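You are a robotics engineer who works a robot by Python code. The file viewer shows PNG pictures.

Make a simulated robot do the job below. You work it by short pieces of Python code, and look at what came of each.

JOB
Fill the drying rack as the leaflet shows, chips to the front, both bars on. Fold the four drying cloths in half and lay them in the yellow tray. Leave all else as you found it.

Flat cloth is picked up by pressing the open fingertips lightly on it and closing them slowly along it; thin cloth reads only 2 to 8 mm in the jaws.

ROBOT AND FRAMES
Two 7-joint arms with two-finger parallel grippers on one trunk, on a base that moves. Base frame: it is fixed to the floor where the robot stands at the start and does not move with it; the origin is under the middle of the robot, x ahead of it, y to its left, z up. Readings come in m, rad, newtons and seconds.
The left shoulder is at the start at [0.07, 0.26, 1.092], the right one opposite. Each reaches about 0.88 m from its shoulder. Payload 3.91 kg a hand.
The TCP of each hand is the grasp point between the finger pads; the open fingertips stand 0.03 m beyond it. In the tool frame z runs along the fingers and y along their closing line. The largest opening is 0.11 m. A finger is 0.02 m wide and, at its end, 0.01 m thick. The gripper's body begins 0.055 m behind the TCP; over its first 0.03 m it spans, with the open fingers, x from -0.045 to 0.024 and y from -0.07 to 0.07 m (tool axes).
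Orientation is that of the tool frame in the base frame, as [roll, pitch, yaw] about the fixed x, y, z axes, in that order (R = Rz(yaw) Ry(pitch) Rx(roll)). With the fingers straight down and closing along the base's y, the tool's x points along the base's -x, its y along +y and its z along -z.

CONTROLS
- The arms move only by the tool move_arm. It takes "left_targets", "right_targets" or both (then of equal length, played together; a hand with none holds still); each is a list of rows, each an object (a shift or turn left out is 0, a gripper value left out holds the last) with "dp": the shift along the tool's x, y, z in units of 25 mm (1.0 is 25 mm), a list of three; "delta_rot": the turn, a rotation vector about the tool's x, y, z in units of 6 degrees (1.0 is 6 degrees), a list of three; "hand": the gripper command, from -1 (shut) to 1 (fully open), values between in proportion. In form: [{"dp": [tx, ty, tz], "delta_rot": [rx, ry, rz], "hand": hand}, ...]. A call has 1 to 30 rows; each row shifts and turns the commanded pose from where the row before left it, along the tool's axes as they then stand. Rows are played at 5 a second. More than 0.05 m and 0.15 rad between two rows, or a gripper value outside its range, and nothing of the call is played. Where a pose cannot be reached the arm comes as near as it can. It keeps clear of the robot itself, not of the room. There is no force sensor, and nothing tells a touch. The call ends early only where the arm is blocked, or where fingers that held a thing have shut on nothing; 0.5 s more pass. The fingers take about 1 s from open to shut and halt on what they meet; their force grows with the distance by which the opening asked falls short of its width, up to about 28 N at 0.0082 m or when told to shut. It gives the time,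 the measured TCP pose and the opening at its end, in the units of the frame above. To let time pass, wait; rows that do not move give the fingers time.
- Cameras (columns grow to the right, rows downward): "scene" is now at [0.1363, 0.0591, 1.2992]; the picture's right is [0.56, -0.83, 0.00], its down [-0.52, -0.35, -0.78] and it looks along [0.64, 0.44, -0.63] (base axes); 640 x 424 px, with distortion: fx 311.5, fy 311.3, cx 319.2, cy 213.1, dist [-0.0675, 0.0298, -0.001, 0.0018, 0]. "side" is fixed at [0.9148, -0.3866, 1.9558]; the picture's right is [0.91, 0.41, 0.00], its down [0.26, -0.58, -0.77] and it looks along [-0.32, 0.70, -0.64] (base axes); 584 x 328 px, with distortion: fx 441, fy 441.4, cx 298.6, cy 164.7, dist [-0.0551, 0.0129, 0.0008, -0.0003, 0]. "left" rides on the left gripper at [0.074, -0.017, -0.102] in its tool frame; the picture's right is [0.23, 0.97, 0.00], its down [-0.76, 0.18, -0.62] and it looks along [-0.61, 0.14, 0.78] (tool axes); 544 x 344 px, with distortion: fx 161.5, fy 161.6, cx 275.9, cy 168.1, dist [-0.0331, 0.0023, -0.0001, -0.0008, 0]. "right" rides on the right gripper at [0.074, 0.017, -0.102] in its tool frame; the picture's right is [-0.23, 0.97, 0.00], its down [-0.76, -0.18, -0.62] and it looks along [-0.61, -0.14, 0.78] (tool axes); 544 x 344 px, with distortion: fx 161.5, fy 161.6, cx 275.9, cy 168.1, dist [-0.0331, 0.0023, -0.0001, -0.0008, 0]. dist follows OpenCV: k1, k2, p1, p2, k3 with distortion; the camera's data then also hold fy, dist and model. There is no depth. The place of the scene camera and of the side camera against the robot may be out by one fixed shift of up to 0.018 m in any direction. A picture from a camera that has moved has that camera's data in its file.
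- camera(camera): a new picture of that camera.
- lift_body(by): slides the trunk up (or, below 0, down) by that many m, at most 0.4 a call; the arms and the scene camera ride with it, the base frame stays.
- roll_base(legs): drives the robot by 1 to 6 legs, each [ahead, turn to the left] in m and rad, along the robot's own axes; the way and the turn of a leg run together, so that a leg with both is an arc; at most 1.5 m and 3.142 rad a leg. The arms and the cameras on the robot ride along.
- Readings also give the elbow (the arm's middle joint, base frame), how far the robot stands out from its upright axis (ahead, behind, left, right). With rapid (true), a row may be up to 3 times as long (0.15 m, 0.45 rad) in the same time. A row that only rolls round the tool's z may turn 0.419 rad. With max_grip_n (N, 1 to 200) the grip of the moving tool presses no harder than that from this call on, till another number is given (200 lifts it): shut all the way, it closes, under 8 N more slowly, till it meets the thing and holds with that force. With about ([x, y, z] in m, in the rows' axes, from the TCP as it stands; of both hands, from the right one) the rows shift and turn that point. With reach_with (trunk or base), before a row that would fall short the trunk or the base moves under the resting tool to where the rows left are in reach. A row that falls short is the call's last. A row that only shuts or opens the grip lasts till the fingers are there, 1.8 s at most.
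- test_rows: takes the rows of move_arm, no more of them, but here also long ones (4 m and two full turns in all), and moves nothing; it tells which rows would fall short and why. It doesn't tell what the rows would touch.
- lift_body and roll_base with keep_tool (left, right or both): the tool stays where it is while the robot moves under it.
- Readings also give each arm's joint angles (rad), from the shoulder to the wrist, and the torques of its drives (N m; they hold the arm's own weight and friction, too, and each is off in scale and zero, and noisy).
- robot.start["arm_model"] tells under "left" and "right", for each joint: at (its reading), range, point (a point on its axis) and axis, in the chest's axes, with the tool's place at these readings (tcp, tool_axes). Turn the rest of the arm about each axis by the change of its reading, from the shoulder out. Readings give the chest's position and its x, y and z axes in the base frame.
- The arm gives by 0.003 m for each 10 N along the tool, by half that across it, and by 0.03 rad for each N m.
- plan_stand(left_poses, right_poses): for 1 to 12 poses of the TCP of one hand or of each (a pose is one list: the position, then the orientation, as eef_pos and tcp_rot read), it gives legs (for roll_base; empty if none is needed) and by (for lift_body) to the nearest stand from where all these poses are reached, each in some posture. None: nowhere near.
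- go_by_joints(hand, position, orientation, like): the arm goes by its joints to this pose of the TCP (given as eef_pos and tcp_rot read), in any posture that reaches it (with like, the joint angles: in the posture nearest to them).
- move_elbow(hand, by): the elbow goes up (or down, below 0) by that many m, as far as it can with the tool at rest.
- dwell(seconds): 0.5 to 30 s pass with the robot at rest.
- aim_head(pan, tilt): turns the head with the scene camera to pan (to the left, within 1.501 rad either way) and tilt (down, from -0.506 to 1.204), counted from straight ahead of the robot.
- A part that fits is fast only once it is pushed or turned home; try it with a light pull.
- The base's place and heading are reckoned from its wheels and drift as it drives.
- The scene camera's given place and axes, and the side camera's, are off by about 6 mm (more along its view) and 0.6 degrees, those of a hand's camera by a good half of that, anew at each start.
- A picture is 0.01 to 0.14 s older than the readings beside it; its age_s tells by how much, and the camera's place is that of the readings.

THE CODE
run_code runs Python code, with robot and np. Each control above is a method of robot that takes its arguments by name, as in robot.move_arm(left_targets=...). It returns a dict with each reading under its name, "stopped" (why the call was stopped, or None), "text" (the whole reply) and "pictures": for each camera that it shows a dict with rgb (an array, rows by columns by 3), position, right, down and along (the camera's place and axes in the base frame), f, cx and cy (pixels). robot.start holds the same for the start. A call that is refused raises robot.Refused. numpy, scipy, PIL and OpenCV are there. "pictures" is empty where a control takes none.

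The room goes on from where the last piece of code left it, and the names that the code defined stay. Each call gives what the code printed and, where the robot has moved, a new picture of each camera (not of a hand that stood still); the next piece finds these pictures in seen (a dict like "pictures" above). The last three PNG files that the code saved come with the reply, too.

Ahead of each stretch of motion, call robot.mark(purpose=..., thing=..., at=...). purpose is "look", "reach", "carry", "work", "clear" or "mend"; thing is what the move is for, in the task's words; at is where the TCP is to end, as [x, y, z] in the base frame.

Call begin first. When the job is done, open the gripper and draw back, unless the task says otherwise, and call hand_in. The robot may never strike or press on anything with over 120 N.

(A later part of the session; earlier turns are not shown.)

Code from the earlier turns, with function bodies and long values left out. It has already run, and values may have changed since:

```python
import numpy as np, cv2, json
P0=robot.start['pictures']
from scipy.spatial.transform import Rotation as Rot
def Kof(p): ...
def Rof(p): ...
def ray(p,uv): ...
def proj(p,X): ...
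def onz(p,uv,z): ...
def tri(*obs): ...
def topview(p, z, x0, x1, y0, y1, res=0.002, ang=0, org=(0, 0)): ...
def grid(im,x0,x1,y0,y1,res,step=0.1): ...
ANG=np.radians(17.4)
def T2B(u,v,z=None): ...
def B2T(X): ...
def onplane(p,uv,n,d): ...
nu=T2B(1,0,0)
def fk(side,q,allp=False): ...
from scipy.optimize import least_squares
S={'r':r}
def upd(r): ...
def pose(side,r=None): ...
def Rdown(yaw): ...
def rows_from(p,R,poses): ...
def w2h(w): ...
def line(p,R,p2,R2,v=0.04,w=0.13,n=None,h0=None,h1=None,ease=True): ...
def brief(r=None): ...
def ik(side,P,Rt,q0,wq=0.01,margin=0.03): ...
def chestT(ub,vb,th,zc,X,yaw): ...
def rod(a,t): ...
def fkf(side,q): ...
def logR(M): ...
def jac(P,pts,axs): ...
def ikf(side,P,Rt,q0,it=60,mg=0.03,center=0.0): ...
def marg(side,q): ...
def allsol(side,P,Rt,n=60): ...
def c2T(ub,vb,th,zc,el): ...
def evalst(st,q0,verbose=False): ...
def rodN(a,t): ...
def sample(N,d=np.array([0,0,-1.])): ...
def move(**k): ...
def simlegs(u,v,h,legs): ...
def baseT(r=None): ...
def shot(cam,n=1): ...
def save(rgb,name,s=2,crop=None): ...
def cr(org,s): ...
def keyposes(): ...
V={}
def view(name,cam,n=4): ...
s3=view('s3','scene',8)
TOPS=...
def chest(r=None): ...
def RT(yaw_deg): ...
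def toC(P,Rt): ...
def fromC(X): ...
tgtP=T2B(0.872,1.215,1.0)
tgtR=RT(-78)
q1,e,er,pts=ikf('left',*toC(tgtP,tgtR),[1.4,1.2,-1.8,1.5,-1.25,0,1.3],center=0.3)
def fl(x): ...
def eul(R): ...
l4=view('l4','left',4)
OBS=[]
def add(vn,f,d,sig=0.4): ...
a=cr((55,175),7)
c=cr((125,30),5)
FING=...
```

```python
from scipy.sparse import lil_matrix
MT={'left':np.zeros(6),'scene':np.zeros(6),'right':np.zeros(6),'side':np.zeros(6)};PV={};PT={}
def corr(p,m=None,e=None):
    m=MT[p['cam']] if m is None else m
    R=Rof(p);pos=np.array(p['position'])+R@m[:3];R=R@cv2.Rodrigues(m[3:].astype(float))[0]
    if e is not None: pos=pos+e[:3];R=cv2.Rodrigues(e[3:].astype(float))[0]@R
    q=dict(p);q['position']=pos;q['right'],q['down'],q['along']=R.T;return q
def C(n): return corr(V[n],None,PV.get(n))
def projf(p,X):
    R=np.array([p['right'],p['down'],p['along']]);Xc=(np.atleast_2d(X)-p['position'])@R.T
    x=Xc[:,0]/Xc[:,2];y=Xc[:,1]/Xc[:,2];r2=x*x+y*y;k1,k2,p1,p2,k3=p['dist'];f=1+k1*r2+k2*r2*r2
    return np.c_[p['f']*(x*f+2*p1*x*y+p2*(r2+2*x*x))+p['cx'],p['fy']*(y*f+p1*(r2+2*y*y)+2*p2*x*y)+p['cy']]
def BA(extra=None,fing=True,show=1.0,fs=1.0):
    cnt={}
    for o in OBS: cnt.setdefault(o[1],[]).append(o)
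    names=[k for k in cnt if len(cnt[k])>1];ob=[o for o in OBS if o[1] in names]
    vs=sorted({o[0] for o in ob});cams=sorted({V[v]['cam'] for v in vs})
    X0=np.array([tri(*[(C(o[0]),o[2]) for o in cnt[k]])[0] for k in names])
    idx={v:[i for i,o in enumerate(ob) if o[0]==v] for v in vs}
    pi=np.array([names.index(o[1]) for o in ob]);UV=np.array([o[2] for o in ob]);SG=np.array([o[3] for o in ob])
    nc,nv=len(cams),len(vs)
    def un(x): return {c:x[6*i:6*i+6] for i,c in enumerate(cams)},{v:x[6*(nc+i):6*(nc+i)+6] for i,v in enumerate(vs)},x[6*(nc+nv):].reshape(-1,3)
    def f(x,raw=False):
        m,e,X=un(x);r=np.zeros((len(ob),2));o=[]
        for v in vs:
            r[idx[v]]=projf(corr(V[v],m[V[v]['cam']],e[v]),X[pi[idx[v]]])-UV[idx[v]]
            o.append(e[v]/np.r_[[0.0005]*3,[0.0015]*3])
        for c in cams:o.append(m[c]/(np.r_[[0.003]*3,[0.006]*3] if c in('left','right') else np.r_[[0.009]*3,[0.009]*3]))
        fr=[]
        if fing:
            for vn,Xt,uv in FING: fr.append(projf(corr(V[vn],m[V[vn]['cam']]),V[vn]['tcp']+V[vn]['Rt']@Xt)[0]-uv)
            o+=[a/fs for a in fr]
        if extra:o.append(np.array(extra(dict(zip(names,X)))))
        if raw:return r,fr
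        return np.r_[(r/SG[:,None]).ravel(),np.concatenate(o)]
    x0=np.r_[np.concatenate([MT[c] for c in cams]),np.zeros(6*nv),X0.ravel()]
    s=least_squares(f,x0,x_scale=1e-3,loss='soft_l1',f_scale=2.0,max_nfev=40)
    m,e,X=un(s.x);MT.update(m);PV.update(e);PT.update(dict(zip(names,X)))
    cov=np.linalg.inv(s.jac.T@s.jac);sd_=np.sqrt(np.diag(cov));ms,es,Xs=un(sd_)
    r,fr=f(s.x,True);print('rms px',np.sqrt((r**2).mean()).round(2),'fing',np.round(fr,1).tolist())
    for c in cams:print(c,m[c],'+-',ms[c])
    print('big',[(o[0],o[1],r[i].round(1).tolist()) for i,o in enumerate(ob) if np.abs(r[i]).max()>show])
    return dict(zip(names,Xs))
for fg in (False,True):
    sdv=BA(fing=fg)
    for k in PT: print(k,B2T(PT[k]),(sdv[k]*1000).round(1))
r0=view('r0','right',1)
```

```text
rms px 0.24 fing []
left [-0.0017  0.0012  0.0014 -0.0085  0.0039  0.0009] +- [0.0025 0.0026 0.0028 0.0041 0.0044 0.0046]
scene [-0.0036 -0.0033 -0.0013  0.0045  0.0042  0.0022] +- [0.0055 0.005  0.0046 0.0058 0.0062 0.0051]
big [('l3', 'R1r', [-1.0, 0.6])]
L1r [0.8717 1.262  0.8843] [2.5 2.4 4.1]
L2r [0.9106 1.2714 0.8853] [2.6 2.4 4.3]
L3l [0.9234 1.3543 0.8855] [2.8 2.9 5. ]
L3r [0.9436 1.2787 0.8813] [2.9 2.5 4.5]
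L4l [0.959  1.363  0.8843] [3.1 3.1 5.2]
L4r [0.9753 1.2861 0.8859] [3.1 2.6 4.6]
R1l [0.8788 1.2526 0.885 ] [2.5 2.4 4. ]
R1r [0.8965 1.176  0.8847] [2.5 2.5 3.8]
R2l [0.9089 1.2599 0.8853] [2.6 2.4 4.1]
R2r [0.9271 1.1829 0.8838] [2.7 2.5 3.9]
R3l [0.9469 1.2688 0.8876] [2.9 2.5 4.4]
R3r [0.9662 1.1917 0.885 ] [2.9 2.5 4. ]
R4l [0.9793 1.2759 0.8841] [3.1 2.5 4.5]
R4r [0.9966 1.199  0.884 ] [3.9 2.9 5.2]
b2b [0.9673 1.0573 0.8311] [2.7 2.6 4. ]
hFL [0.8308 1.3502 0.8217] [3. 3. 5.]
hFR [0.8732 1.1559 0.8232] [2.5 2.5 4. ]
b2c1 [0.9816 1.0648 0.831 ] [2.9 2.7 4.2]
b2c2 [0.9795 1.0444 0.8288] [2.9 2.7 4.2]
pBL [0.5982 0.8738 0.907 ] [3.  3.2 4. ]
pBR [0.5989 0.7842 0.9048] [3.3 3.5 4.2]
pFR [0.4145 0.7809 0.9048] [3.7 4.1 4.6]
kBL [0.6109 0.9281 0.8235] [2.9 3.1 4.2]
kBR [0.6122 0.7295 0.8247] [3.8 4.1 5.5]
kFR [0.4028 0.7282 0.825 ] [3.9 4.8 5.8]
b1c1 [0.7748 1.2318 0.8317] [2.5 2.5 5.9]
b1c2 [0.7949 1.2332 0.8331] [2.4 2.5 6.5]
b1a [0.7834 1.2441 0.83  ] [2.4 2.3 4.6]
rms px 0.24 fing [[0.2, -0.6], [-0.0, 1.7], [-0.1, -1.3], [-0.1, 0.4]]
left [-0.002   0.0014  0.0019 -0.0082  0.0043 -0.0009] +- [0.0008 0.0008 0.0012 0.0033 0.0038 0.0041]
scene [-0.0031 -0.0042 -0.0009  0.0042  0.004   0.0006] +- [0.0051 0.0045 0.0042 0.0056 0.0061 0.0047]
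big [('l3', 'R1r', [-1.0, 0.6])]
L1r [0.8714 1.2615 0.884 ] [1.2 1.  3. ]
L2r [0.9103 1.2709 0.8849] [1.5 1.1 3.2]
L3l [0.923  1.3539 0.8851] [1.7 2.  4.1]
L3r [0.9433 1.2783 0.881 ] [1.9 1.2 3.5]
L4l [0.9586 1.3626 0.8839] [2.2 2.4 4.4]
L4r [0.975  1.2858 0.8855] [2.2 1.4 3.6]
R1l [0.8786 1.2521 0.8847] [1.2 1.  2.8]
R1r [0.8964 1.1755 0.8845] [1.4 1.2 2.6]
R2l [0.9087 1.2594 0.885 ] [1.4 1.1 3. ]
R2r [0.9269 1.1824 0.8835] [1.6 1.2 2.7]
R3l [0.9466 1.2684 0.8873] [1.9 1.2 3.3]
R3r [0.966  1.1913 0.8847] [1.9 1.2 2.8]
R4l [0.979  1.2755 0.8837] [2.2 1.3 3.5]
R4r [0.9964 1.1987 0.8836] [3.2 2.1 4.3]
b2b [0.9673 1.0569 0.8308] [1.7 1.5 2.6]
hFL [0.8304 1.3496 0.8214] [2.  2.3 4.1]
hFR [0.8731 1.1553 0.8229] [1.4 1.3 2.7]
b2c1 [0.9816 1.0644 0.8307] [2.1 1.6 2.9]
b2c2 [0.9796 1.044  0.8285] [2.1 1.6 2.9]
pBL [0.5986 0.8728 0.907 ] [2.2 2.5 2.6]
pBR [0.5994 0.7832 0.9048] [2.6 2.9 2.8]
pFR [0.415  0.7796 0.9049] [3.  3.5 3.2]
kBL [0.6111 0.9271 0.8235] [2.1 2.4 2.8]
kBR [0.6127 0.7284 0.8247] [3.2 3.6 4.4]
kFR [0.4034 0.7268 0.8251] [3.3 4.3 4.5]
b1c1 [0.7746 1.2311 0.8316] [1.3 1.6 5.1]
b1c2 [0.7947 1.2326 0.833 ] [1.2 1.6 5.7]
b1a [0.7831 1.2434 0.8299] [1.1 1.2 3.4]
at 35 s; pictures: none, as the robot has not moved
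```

```python
A,B=PT['L4l'],PT['L4r'];ex=(B-A)/np.linalg.norm(B-A);n=np.cross(ex,[0,0,1.]);n=n if n@nu>0 else -n;M=(A+B)/2
f=cr((255,0),7)
for nm,xy,off in [('conn',(875,462),0),('conn',(815,588),0),('chip',(958,268),0),('chip',(903,382),0),('gold',(900,222),0.002),('gold',(742,560),0.002)]:
    X=onplane(C('l4'),f(*xy),n,n@M+off)-M;print(nm,(X@ex).round(4),X[2].round(4))
def PTb(k):
    A,B=B2T(PT[k+'l']),B2T(PT[k+'r']);d=A-B;return (A+B)/2,np.degrees(np.arctan2(-d[0],d[1]))
for k in ('R1','R2','R3','R4','L3','L4'):print(k,PTb(k))
m,an=PTb('R1')
p,R=pose('left');tp=T2B(m[0]-0.001,m[1],0.93);tR=RT(12.6-90)
robot.mark(purpose="reach",thing="blue board",at=fl(T2B(m[0]-0.002,m[1],0.898)))
move(left_targets=rows_from(p,R,line(p,R,tp,tR,n=6,h0=1,h1=w2h(0.024))));brief();print(B2T(tp),eul(tR))
l5=view('l5','left',4);save(l5['rgb'],'a.png',5,(200,0,440,215))
```

```text
conn 0.007 -0.0201
conn 0.0283 -0.0179
chip -0.0225 -0.0259
chip -0.0055 -0.0246
gold -0.031 -0.0572
gold 0.0288 -0.0542
R1 (array([0.8875, 1.2138, 0.8846]), np.float64(13.110957195321552))
R2 (array([0.9178, 1.2209, 0.8843]), np.float64(13.333465028619377))
R3 (array([0.9563, 1.2299, 0.886 ]), np.float64(14.147396246159495))
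R4 (array([0.9877, 1.2371, 0.8837]), np.float64(12.7831061552237))
L3 (array([0.9332, 1.3161, 0.883 ]), np.float64(15.075663183517998))
L4 (array([0.9668, 1.3242, 0.8847]), np.float64(12.01345400331174))
t 36.1 base [-0.1496, 1.1039, -0.461] chest [-0.1534, 1.1047, 1.321] head [0.25, 0.948]
left [0.4832, 1.4223, 0.9291] T [0.8864 1.2127 0.9291] [3.142, -0.002, 2.094] w 0.0241 q [1.407, 1.243, -1.817, 1.545, -1.169, -0.042, 1.286] elb [0.7621 1.3886 1.289 ]
right [0.0705, 0.5458, 1.2801] T [0.2305 0.4997 1.2801] [3.138, -0.002, 1.803] w 0.11 q [2.606, 0.805, -2.375, 1.915, -1.389, 0.621, -2.951] elb [-0.009   0.5666  1.548 ]
[0.8865 1.2138 0.93  ] [3.141592653589793, 0.0, 2.0943951023931957]
at 36 s; pictures: scene, left, side, a.png
```

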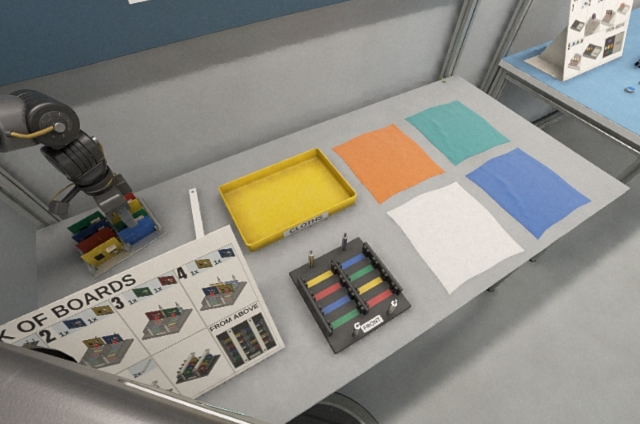

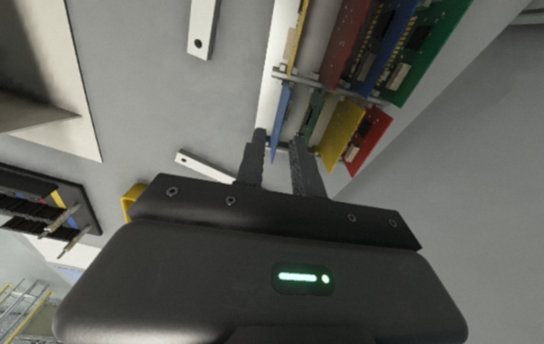

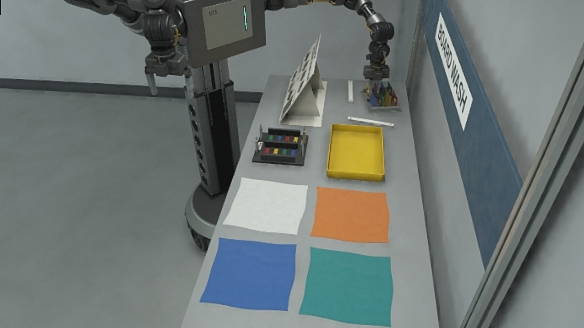

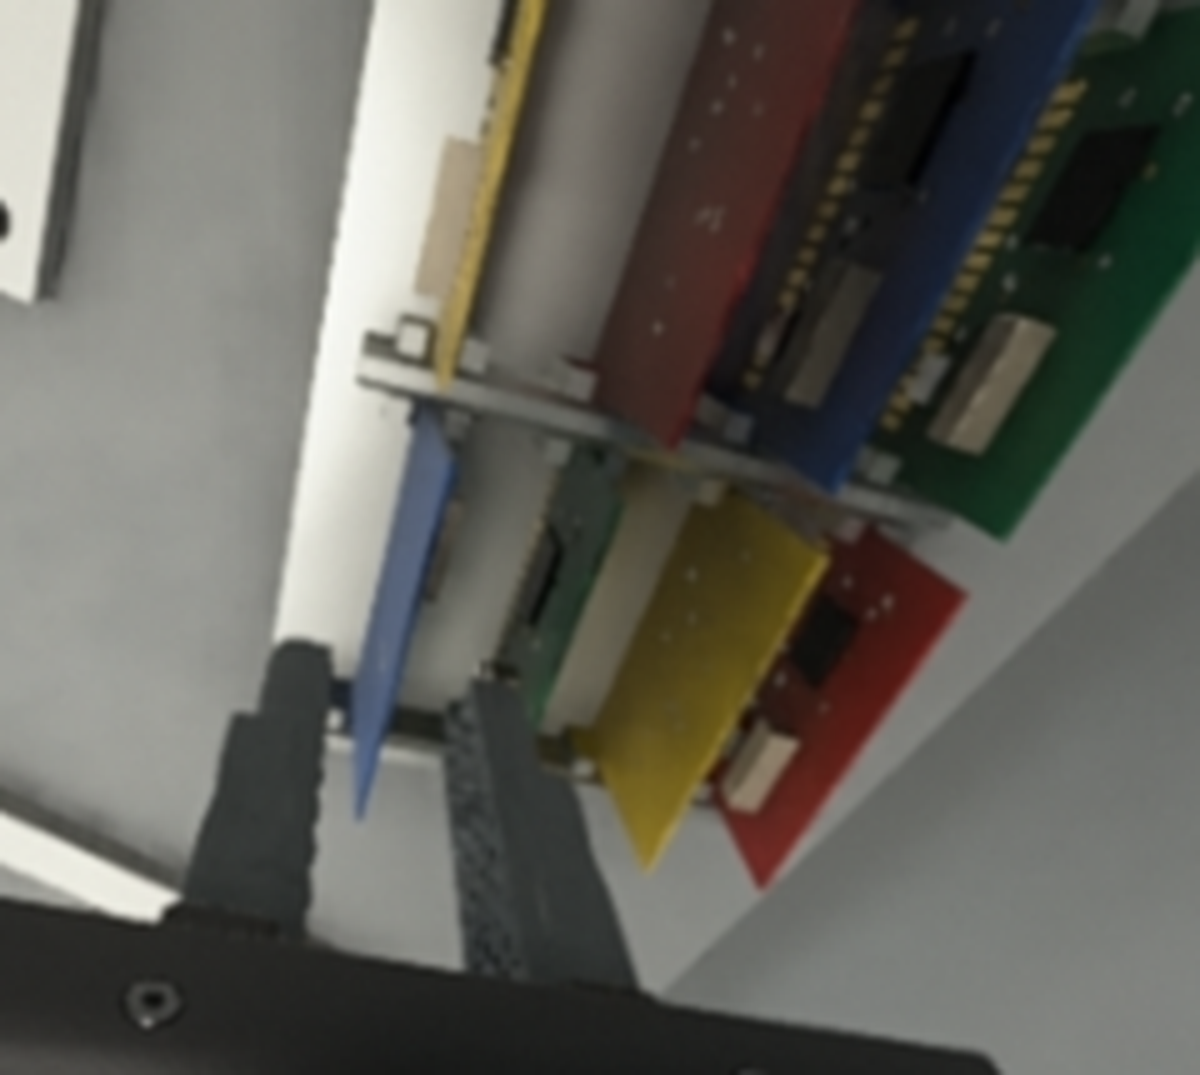

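```python
f=cr((200,0),5)
add('l5',f,{'L1r':(443,385),'L2r':(672,448),'L3r':(836,492),'L4r':(1004,543),'R1l':(452,462),'R1r':(359,822),'R2l':(621,505),'R3l':(826,553),'R3r':(646,872),'R4l':(968,596),'R4r':(762,891),'b1c2':(36,302)},0.5)
FING+= [('l5',np.array([0.01,-0.012,0.03]),f(329,648)),('l5',np.array([0.01,0.012,0.03]),f(472,680))]
def blob(p,uv,r=4,dark=True):
    g=np.asarray(p['rgb'],float).mean(2);x,y=uv
    for it in range(3):
        xs,ys=np.meshgrid(np.arange(int(x)-r-1,int(x)+r+3),np.arange(int(y)-r-1,int(y)+r+3));w=g[np.clip(ys,0,g.shape[0]-1),np.clip(xs,0,g.shape[1]-1)];m=np.hypot(xs-x,ys-y)<=r
        w=-w if dark else w
        lo_,hi_=np.percentile(w[m],30),w[m].max();ww=np.clip(w-(lo_+0.3*(hi_-lo_)),0,None)*m
        x,y=(ww*xs).sum()/ww.sum(),(ww*ys).sum()/ww.sum()
    return (x,y)
idf=lambda x,y:(x,y)
add('l5',idf,{'b1a':blob(l5,(198,44),6),'b2a':blob(l5,(184,160),3)},0.2)
add('l5',idf,{'pBL':(39,238),'pBR':(57,259)},1.0)
sdv=BA()
for k in ('R1','R2','R3','R4','L3','L4'):print(k,PTb(k),np.linalg.norm(PT[k+'l']-PT[k+'r']).round(4),sdv[k+'l']*1000)
print(B2T(PT['hFR']),B2T(PT['b1a']),B2T(PT['b2a']),B2T(PT['b2b']))
r1=view('r1','right',1);print(r0['position'],r1['position'],r0['along'],r1['along'])
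```

```text
rms px 0.27 fing [[-0.0, -0.1], [-0.2, 2.2], [-0.2, -0.8], [-0.2, 0.9], [1.5, -0.4], [-0.7, -1.1]]
left [-0.0019  0.0009  0.002  -0.0086  0.0042 -0.0009] +- [0.0007 0.0006 0.0011 0.0028 0.0035 0.004 ]
scene [-0.0028 -0.0035 -0.0007  0.0048  0.004   0.0003] +- [0.0049 0.0044 0.0041 0.0055 0.006  0.0046]
big [('l5', 'pBR', [0.7, -1.2])]
R1 (array([0.8878, 1.2139, 0.8835]), np.float64(13.193467684188754)) 0.0789 [0.9071 0.7743 2.4169]
R2 (array([0.918 , 1.2209, 0.8834]), np.float64(13.455745768364805)) 0.0792 [1.2089 0.7601 2.6212]
R3 (array([0.9569, 1.2302, 0.8841]), np.float64(13.912838605232494)) 0.08 [1.7535 0.8793 2.879 ]
R4 (array([0.9882, 1.2372, 0.8828]), np.float64(12.976655931716197)) 0.0787 [2.0105 1.0276 2.7879]
L3 (array([0.9335, 1.3162, 0.882 ]), np.float64(14.894227624075539)) 0.0788 [1.5299 1.794  3.728 ]
L4 (array([0.9671, 1.3243, 0.8838]), np.float64(11.77806127604751)) 0.079 [2.0409 2.201  4.0545]
[0.8733 1.1553 0.822 ] [0.7832 1.2435 0.8291] [0.787  1.0847 0.8287] [0.9676 1.0568 0.8301]
[0.0705 0.6219 1.382 ] [0.0709 0.6214 1.3817] [ 0.0043 -0.622  -0.7829] [ 0.0042 -0.6219 -0.783 ]
at 36 s; pictures: none, as the robot has not moved
```

```python
CMD={'left':(tp+np.array(T2B(0.0002,-0.001,-0.0001))*np.array([-1,1,1]),tR)}
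CMD['left']=(tp+(tgtP-V['l4']['tcp']),tR@(V['l4']['Rt'].T@tgtR))
print('cmd est',B2T(CMD['left'][0]),eul(CMD['left'][1]))
def play(side,poses,**k):
    p,R=CMD[side]
    for i in range(0,len(poses),30):
        ch=poses[i:i+30];r=move(**{side+'_targets':rows_from(p,R,ch)},**k);p,R=ch[-1][0],ch[-1][1];CMD[side]=(p,R)
        if r['stopped']: CMD[side]=pose(side);break
    a,b=pose(side);print(side,'T',B2T(a),'err mm',(B2T(a-p)*1000).round(1),'mrad',(B2T(logR(b@R.T))*1000).round(0),'w',r[side+'_gripper_width'],'q',r[side+'_joint angles'],'elb',B2T(r[side+'_elbow']).round(3),'zc',r['chest position'][2],'t',r['time_s'])
    return r
print('floor/wall',[B2T(onz(P0['right'],uv,0)) for uv in [(292,171),(300,167)]],[B2T(onz(P0['left'],uv,0)) for uv in [(60,157),(95,157)]])
print('table far edge',[B2T(onz(C('s3'),uv,0.817)) for uv in [(37,230),(200,172),(452,76)]])
X,e=tri((C('s3'),(229.5,224.5)),(C('l3'),(110,53)));print('leaflet top corner',B2T(X),e)
print('leaflet foot',B2T(onz(C('s3'),(285,347),0.82)),B2T(onz(C('l4'),(139,145.5),0.82)))
HA=np.radians(13.0);hn=np.array([np.cos(HA),np.sin(HA)]);ht=np.array([-np.sin(HA),np.cos(HA)])
m,an=PTb('R1');g=m[:2]-0.0024*hn
gp=T2B(g[0],g[1],0.8985);gR=RT(13.0-90)
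robot.mark(purpose="reach",thing="blue board",at=fl(gp))
p,R=CMD['left']
play('left',line(p,R,gp,gR,n=3)+[(gp,gR,-1)])
l6=view('l6','left',4);save(l6['rgb'],'a.png',5,(200,0,440,215))
```

```text
cmd est [0.8863 1.2128 0.9299] [3.1399958465113444, 0.0019966854077946294, 2.092315042458403]
floor/wall [array([ 1.1307, -0.3707,  0.    ]), array([ 1.1259, -0.2878,  0.    ])] [array([ 1.0773, -1.6567,  0.    ]), array([ 1.1053, -1.3107,  0.    ])]
table far edge [array([1.0601, 1.4721, 0.817 ]), array([1.045 , 1.0149, 0.817 ]), array([ 1.0684, -0.0483,  0.817 ])]
leaflet top corner [0.6184 1.0102 1.0809] [0.0006, 0.0006]
leaflet foot [0.4637 1.0101 0.82  ] [0.6575 1.0107 0.82  ]
left T [0.8852 1.2137 0.8985] err mm [-0.3  0.4  0. ] mrad [-0.  0.  2.] w 0.0004 q [1.332, 1.215, -1.826, 1.497, -1.087, -0.049, 1.276] elb [0.764 1.381 1.275] zc 1.321 t 38.0
at 38 s; pictures: scene, left, side, a.png
```

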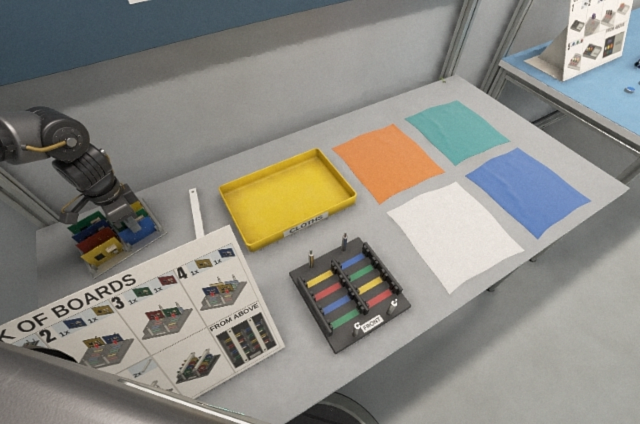

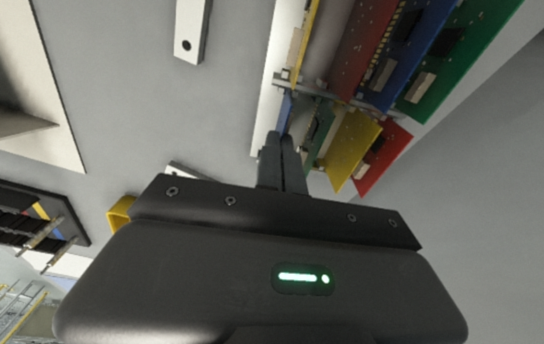

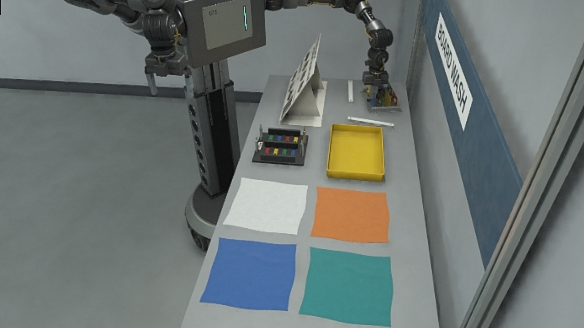

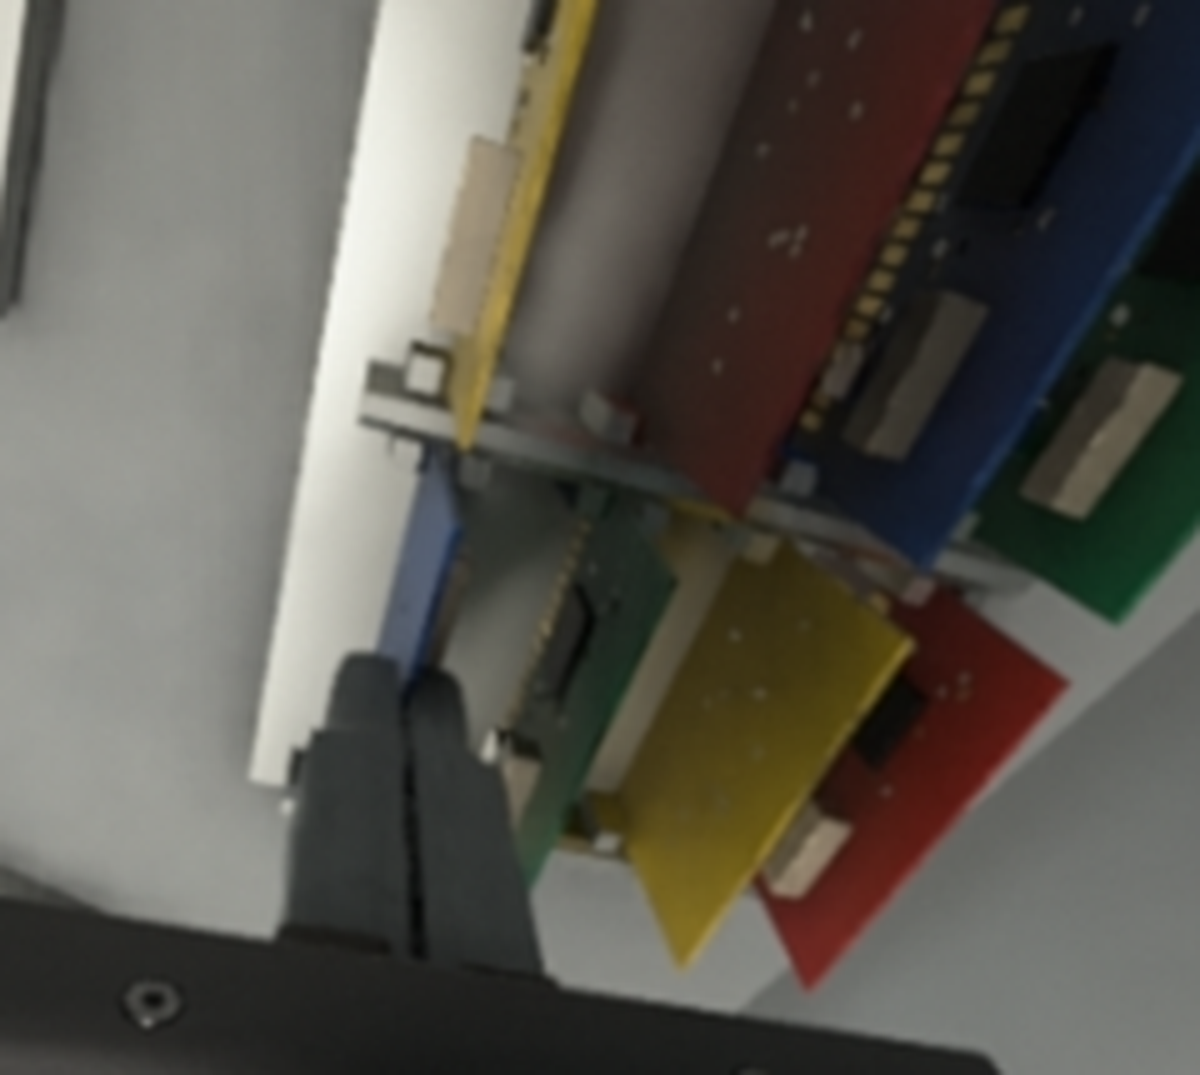

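```python
f=cr((200,0),5)
add('l6',f,{'L1r':(465,450),'L2r':(741,516),'L3r':(928,571),'L4r':(1119,625),'R2l':(676,580),'R3l':(914,645),'R3r':(683,970),'R4l':(1070,684),'R4r':(808,994),'hFR':(250,779)},0.5)
add('l6',idf,{'b1a':blob(l6,(187,45),7)},0.2)
add('l6',idf,{'pBL':(17,247),'pBR':(41,273)},1.0)
sdv=BA()
def RW(yaw,pitch=0,roll=0):
    # table-frame yaw (deg) of the camera's look direction; pitch>0 leans the fingers toward that direction; roll about the look direction
    return Rot.from_euler('z',np.radians(yaw)+ANG).as_matrix()@Rot.from_euler('y',-np.radians(pitch)).as_matrix()@Rot.from_euler('x',np.radians(roll)).as_matrix()@np.diag([-1.,1,-1])
def curve(wps,blend=0.45):
    W=np.array(wps,float);pts=[W[0]]
    sc_=np.r_[1,1,1,[np.radians(1)*0.32]*3,0][:W.shape[1]]
    for i in range(1,len(W)-1):
        b=blend[i-1] if hasattr(blend,'__len__') else blend
        l0=np.linalg.norm((W[i]-W[i-1])*sc_);l1=np.linalg.norm((W[i+1]-W[i])*sc_)
        if b>0.2: f0=f1=b
        else: f0=min(0.5,b/max(l0,1e-9));f1=min(0.5,b/max(l1,1e-9))
        A=W[i]+(W[i-1]-W[i])*f0;B=W[i]+(W[i+1]-W[i])*f1
        pts+=list(np.linspace(pts[-1],A,40)[1:])
        for t in np.linspace(0,1,40)[1:]:pts.append((1-t)**2*A+2*t*(1-t)*W[i]+t*t*B)
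    pts+=list(np.linspace(pts[-1],W[-1],40)[1:]);return np.array(pts)
def timing(D,v=0.045,w=0.14):
    d=np.diff(D,axis=0);c=np.maximum(np.linalg.norm(d[:,:3],axis=1)/v,np.radians(np.linalg.norm(d[:,3:6],axis=1))/w)+1e-9
    return np.r_[0,np.cumsum(c)]
def steps(L,n=None,e0=(0.3,0.65),e1=(0.65,0.3)):
    if n is None:n=max(2,int(np.ceil(L+len(e0)+len(e1)-sum(e0)-sum(e1))))
    wt=np.ones(n)
    for i,a in enumerate(e0[:n]):wt[i]=min(wt[i],a)
    for i,a in enumerate(e1[::-1][:n]):wt[n-1-i]=min(wt[n-1-i],a)
    return np.cumsum(wt)/wt.sum()*L
def resample(D,s,ss): return np.array([np.interp(ss,s,D[:,j]) for j in range(D.shape[1])]).T
def toposes(Q): return [(T2B(*q[:3]),RW(*q[3:6]),None if len(q)<7 else w2h(q[6])) for q in Q]
def path(wps,blend=0.45,v=0.045,w=0.14,n=None,**k):
    D=curve(wps,blend);s=timing(D,v,w);return toposes(resample(D,s,steps(s[-1],n,**k)))
def test(side,poses):
    t=robot.test_rows(**{side+'_targets':rows_from(*CMD[side],poses[:30])});print(len(poses),t['text'])
def segd(a,b,c,d):
    t=np.linspace(0,1,25)[:,None];A=a+(b-a)*t;B=c+(d-c)*t;return np.linalg.norm(A[:,None]-B[None],axis=2).min()
def leafclear(q):
    P,Rt,pts,axs=fkf('left',np.array(q));J=[B2T(fromC(x)) for x in (pts[1],pts[3],pts[4],pts[5],P-Rt[:,2]*0.06)]
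    E=[(np.array([0.618,1.01,1.085]),np.array([0.61,1.44,1.085])),(np.array([0.618,1.01,1.085]),np.array([0.464,1.01,0.82]))]
    return [round(min(segd(J[i],J[i+1],*e) for e in E),3) for i in range(4)]
def simulate(side,poses,every=3):
    q=np.array(S['r'][side+'_joint angles'])
    for i,ps in enumerate(poses):
        q,e,er,pts=ikf(side,*toC(ps[0],ps[1]),q,mg=0.08)
        if i%every==0 or i==len(poses)-1:print(i,B2T(ps[0]).round(3),q.round(2),round(e,4),'el',B2T(fromC(pts[3])).round(2),leafclear(q) if side=='left' else '')
g0=B2T(CMD['left'][0])
ps=path([[*g0,-77,0,0],[g0[0],g0[1],0.985,-77,0,0],[0.82,0.92,1.0,-190,0,0],[0.558,0.785,1.0,-270,0,0]],blend=[0.025,0.45])
test('left',ps);simulate('left',ps)
```

```text
rms px 0.63 fing [[-0.1, -0.1], [-0.2, 2.2], [-0.2, -0.8], [-0.3, 0.9], [1.5, -0.4], [-0.7, -1.1]]
left [-0.0019  0.0007  0.002  -0.0095  0.0045 -0.0011] +- [0.0006 0.0006 0.0011 0.0026 0.0034 0.004 ]
scene [-0.0024 -0.0033 -0.0015  0.0049  0.0043  0.0008] +- [0.0048 0.0044 0.004  0.0053 0.0059 0.0046]
big [('l3', 'R1r', [-1.0, 0.6]), ('l4', 'pBL', [0.3, -1.3]), ('l5', 'pBR', [0.8, -1.3]), ('l6', 'pBL', [-0.1, 7.9])]
28 every row is in reach
0 [0.885 1.213 0.912] [ 1.36  1.23 -1.82  1.52 -1.12 -0.05  1.28] 0.0 el [0.76 1.38 1.28] [np.float64(0.212), np.float64(0.248), np.float64(0.272), np.float64(0.271)]
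3 [0.88  1.187 0.986] [ 1.53  1.24 -1.77  1.64 -1.33 -0.03  1.21] 0.0 el [0.77 1.38 1.31] [np.float64(0.229), np.float64(0.272), np.float64(0.28), np.float64(0.265)]
6 [0.866 1.125 0.99 ] [ 1.55  1.1  -1.78  1.65 -1.34 -0.03  0.94] 0.0 el [0.78 1.34 1.31] [np.float64(0.23), np.float64(0.282), np.float64(0.267), np.float64(0.25)]
9 [0.852 1.063 0.993] [ 1.57  0.96 -1.8   1.63 -1.34 -0.01  0.65] 0.0 el [0.79 1.28 1.31] [np.float64(0.232), np.float64(0.289), np.float64(0.254), np.float64(0.235)]
12 [0.834 1.002 0.996] [ 1.59  0.81 -1.83  1.58 -1.33  0.01  0.33] 0.0 el [0.79 1.23 1.32] [np.float64(0.235), np.float64(0.28), np.float64(0.239), np.float64(0.216)]
15 [0.804 0.946 0.998] [ 1.61  0.67 -1.85  1.56 -1.31  0.03  0.04] 0.0 el [0.79 1.17 1.32] [np.float64(0.238), np.float64(0.264), np.float64(0.222), np.float64(0.196)]
18 [0.757 0.895 1.   ] [ 1.62  0.53 -1.87  1.58 -1.29  0.04 -0.22] 0.0 el [0.77 1.12 1.33] [np.float64(0.241), np.float64(0.249), np.float64(0.208), np.float64(0.18)]
21 [0.687 0.852 1.   ] [ 1.63  0.37 -1.88  1.64 -1.28  0.04 -0.43] 0.0 el [0.75 1.07 1.33] [np.float64(0.243), np.float64(0.239), np.float64(0.202), np.float64(0.173)]
24 [0.609 0.811 1.   ] [ 1.64  0.19 -1.89  1.66 -1.26  0.04 -0.64] 0.0 el [0.72 1.01 1.34] [np.float64(0.247), np.float64(0.243), np.float64(0.225), np.float64(0.199)]
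27 [0.558 0.785 1.   ] [ 1.65  0.06 -1.9   1.63 -1.25  0.06 -0.8 ] 0.0 el [0.68 0.97 1.34] [np.float64(0.25), np.float64(0.252), np.float64(0.255), np.float64(0.228)]
at 38 s; pictures: scene, side
```

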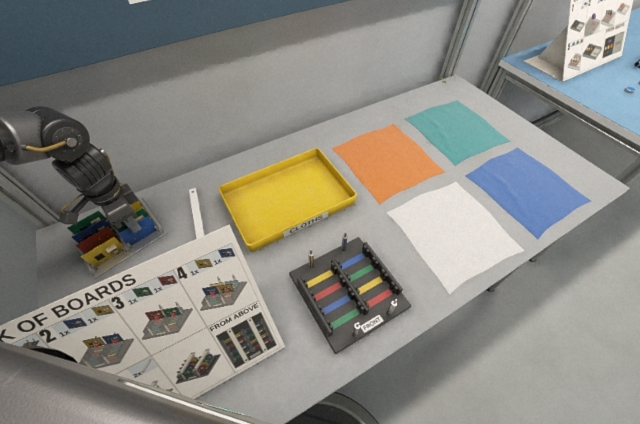

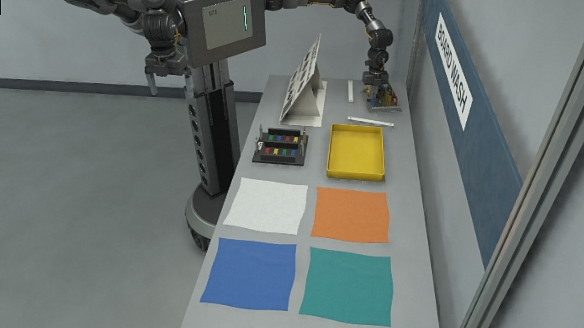

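```python
OBS[:]=[o for o in OBS if not(o[0]=='l6' and o[1] in('pBL','pBR'))]
robot.mark(purpose="carry",thing="blue board",at=fl(T2B(0.558,0.785,0.899)))
play('left',path([[*g0,-77,0,0],[g0[0],g0[1],0.975,-77,0,0]],v=0.025))
l7=view('l7','left',4);save(l7['rgb'],'a.png',5,(200,0,440,215));s7=view('s7','scene',3);save(s7['rgb'],'b.png',7,(55,165,225,290))
```

```text
left T [0.8858 1.2141 0.9749] err mm [ 0.3  0.7 -0.1] mrad [-0.  0.  2.] w 0.0004 q [1.527, 1.281, -1.806, 1.609, -1.295, -0.023, 1.321] elb [0.758 1.399 1.307] zc 1.3198 t 39.5
at 40 s; pictures: scene, left, side, a.png, b.png
```

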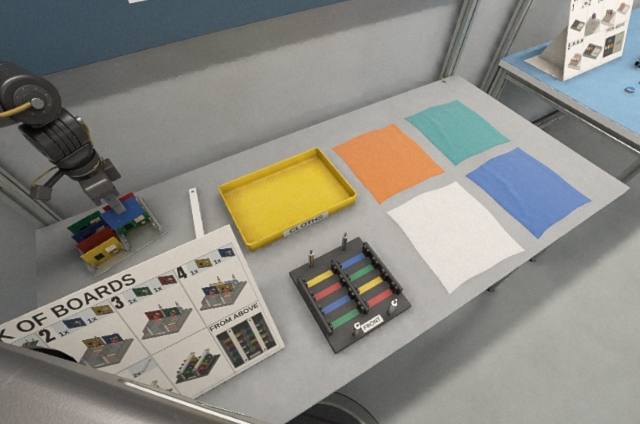

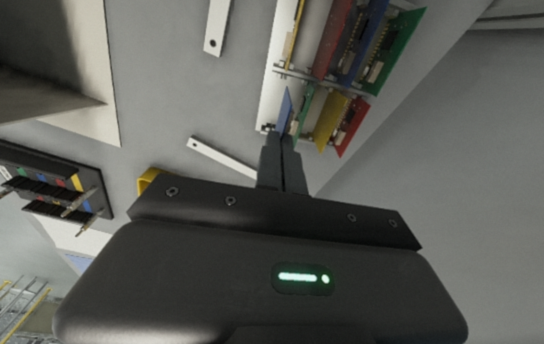

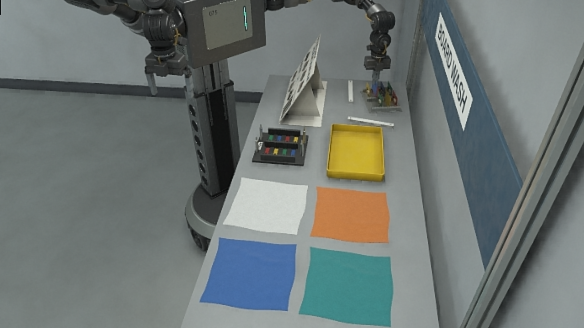

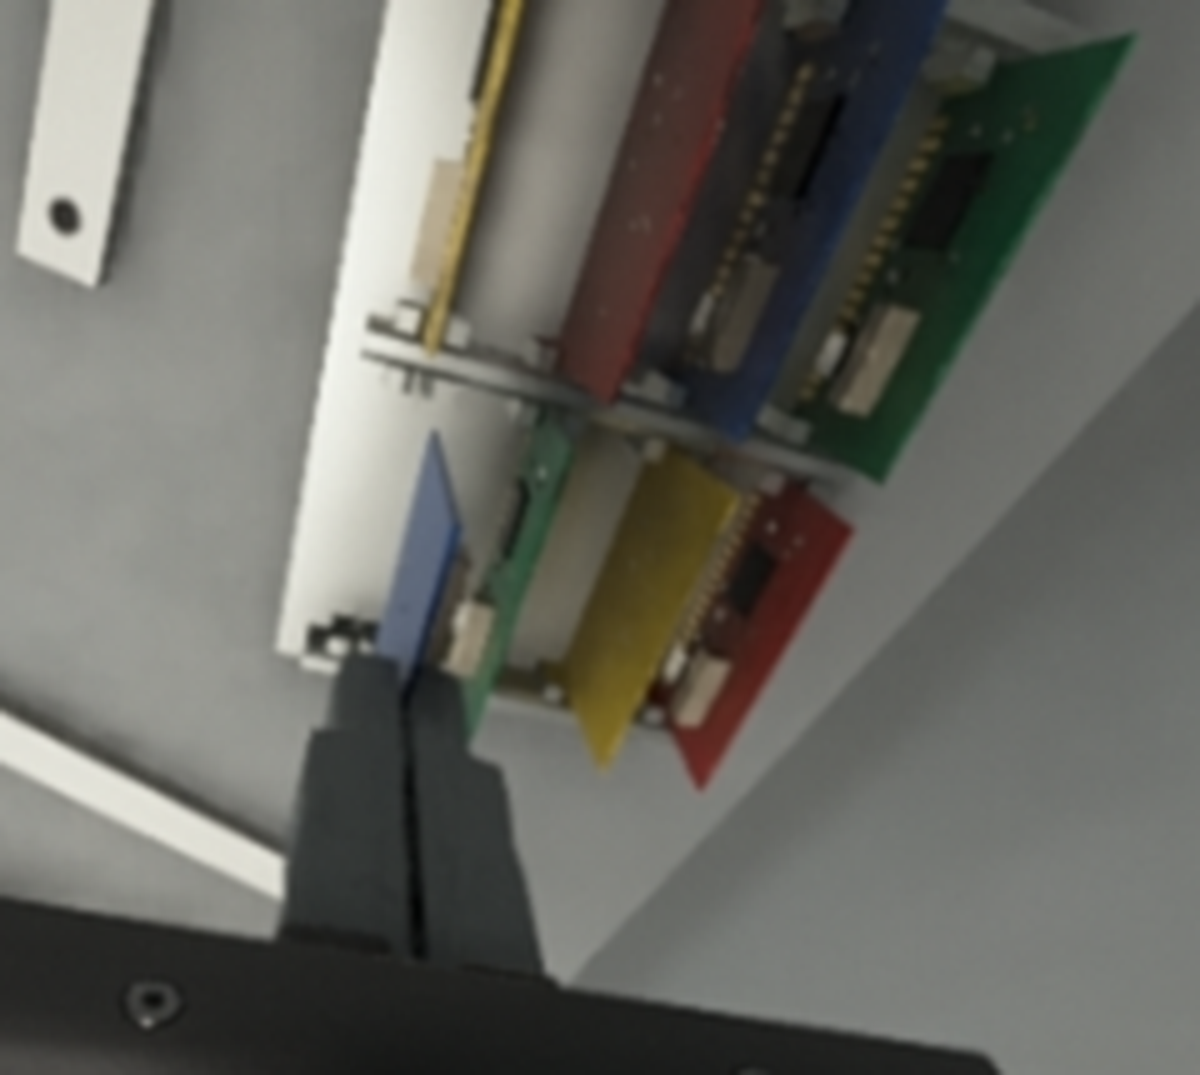

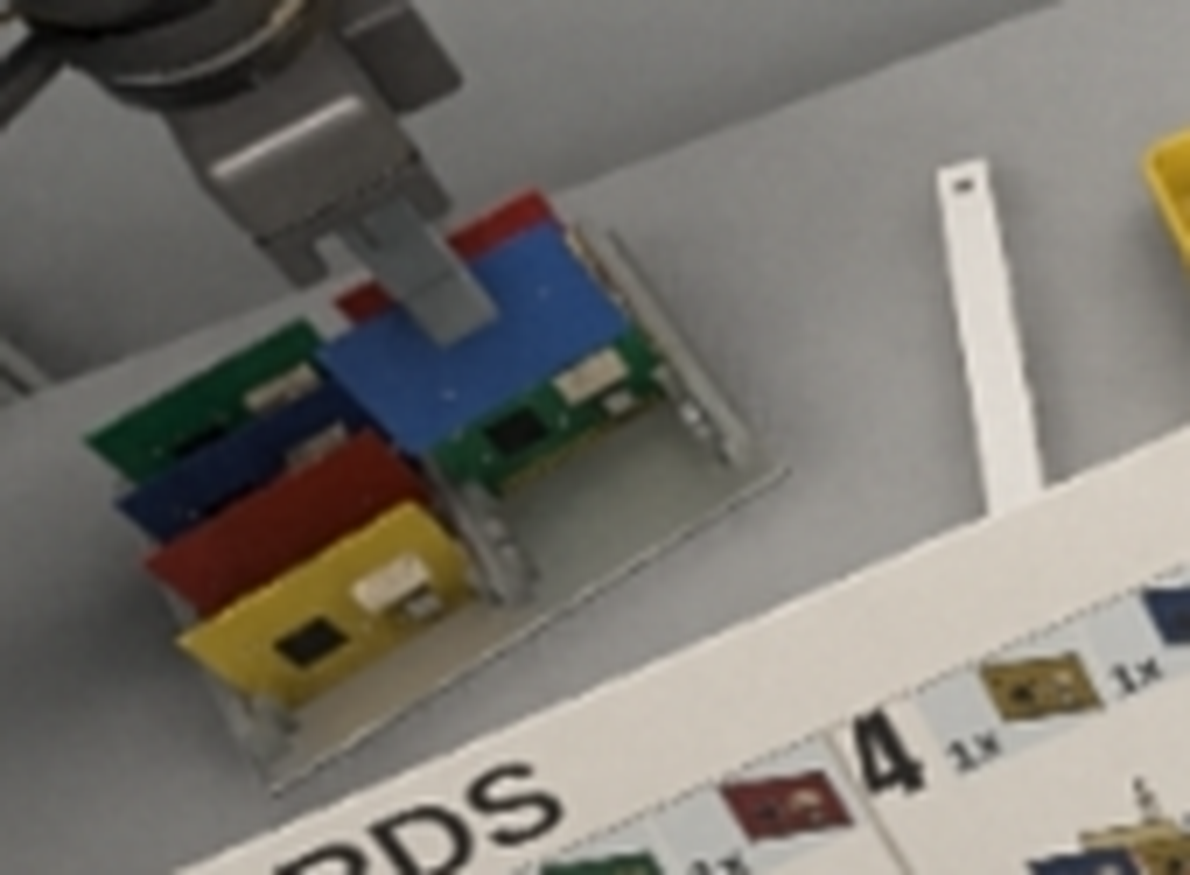

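```python
f=cr((200,0),5)
add('l7',f,{'L1r':(429,353),'L2r':(602,405),'L3r':(741,442),'L4r':(882,487),'L4l':(1137,33),'R3l':(740,495),'R3r':(604,773),'R4l':(856,528),'R4r':(701,793),'hFR':(276,650),'b1c1':(15,250),'b1c2':(97,289)},0.5)
add('l7',idf,{'b1a':blob(l7,(212.5,43),6),'b2a':blob(l7,(195.5,143),3)},0.2)
def intool(n,uv,z):
    p=C(n);o,d=ray(p,uv);o=p['Rt'].T@(o-p['tcp']);d=p['Rt'].T@d;return o+d*(z-o[2])/d[2]
print(intool('l7',f(461,524),0.015),intool('l7',f(435,430),0.075))
g1=B2T(CMD['left'][0])
ps=path([[*g1,-77,0,0],[0.82,0.92,1.0,-190,0,0],[0.558,0.784,1.0,-270,0,0]])
play('left',ps);print(leafclear(S['r']['left_joint angles']))
l8=view('l8','left',4);save(l8['rgb'],'a.png',5,(110,0,350,215));s8=view('s8','scene',3);save(s8['rgb'],'b.png',7,(270,205,420,360))
```

```text
[0.0394 0.0007 0.015 ] [0.0389 0.0005 0.075 ]
left T [0.5584 0.7837 0.9997] err mm [ 0.4 -0.3 -0.3] mrad [ 0. -6.  7.] w 0.0004 q [1.695, 0.035, -1.976, 1.641, -1.166, 0.094, -0.77] elb [0.676 0.967 1.356] zc 1.3206 t 45.4
[np.float64(0.261), np.float64(0.262), np.float64(0.257), np.float64(0.23)]
at 45 s; pictures: scene, left, side, a.png, b.png
```

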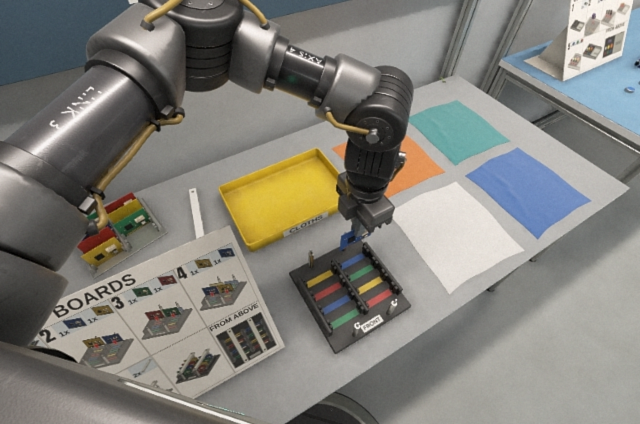

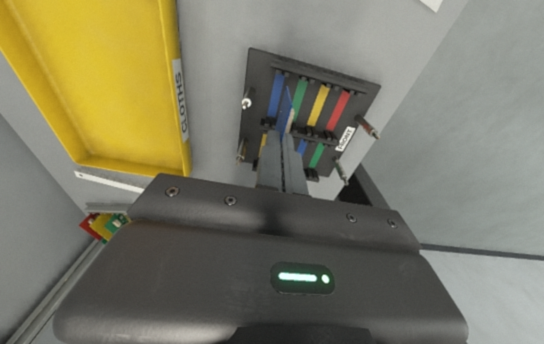

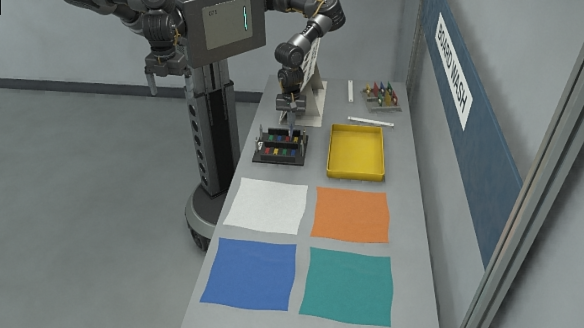

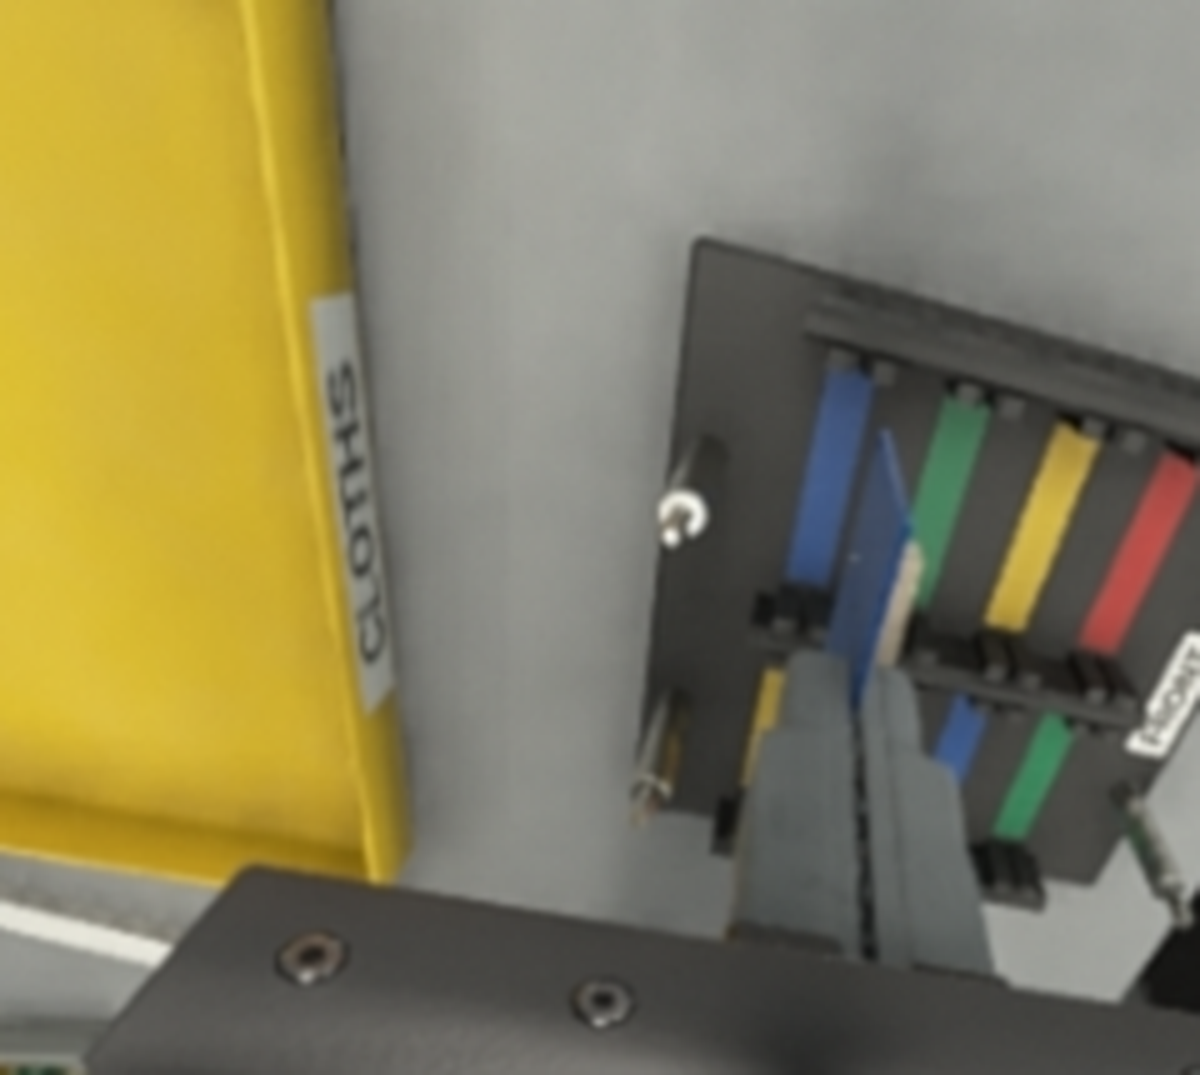

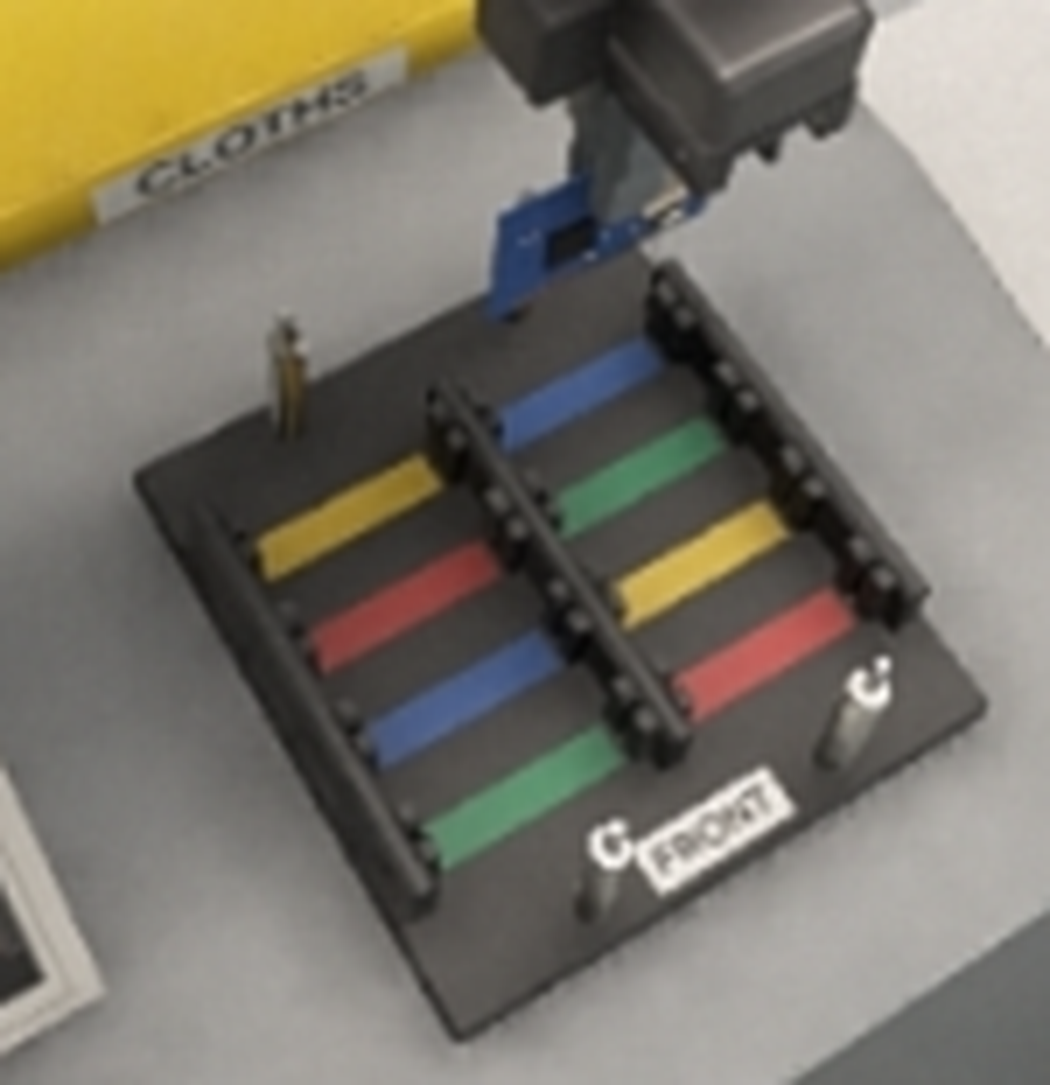

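```python
def saveg(rgb,name,s,crop,gam=0.7):
    save(255*(np.clip(np.asarray(rgb,float),0,255)/255)**gam,name,s,crop)
saveg(l8['rgb'],'a.png',8,(230,40,390,195))
saveg(s3['rgb'],'b.png',10,(285,228,415,358))
```

```text
at 45 s; pictures: a.png, b.png
```

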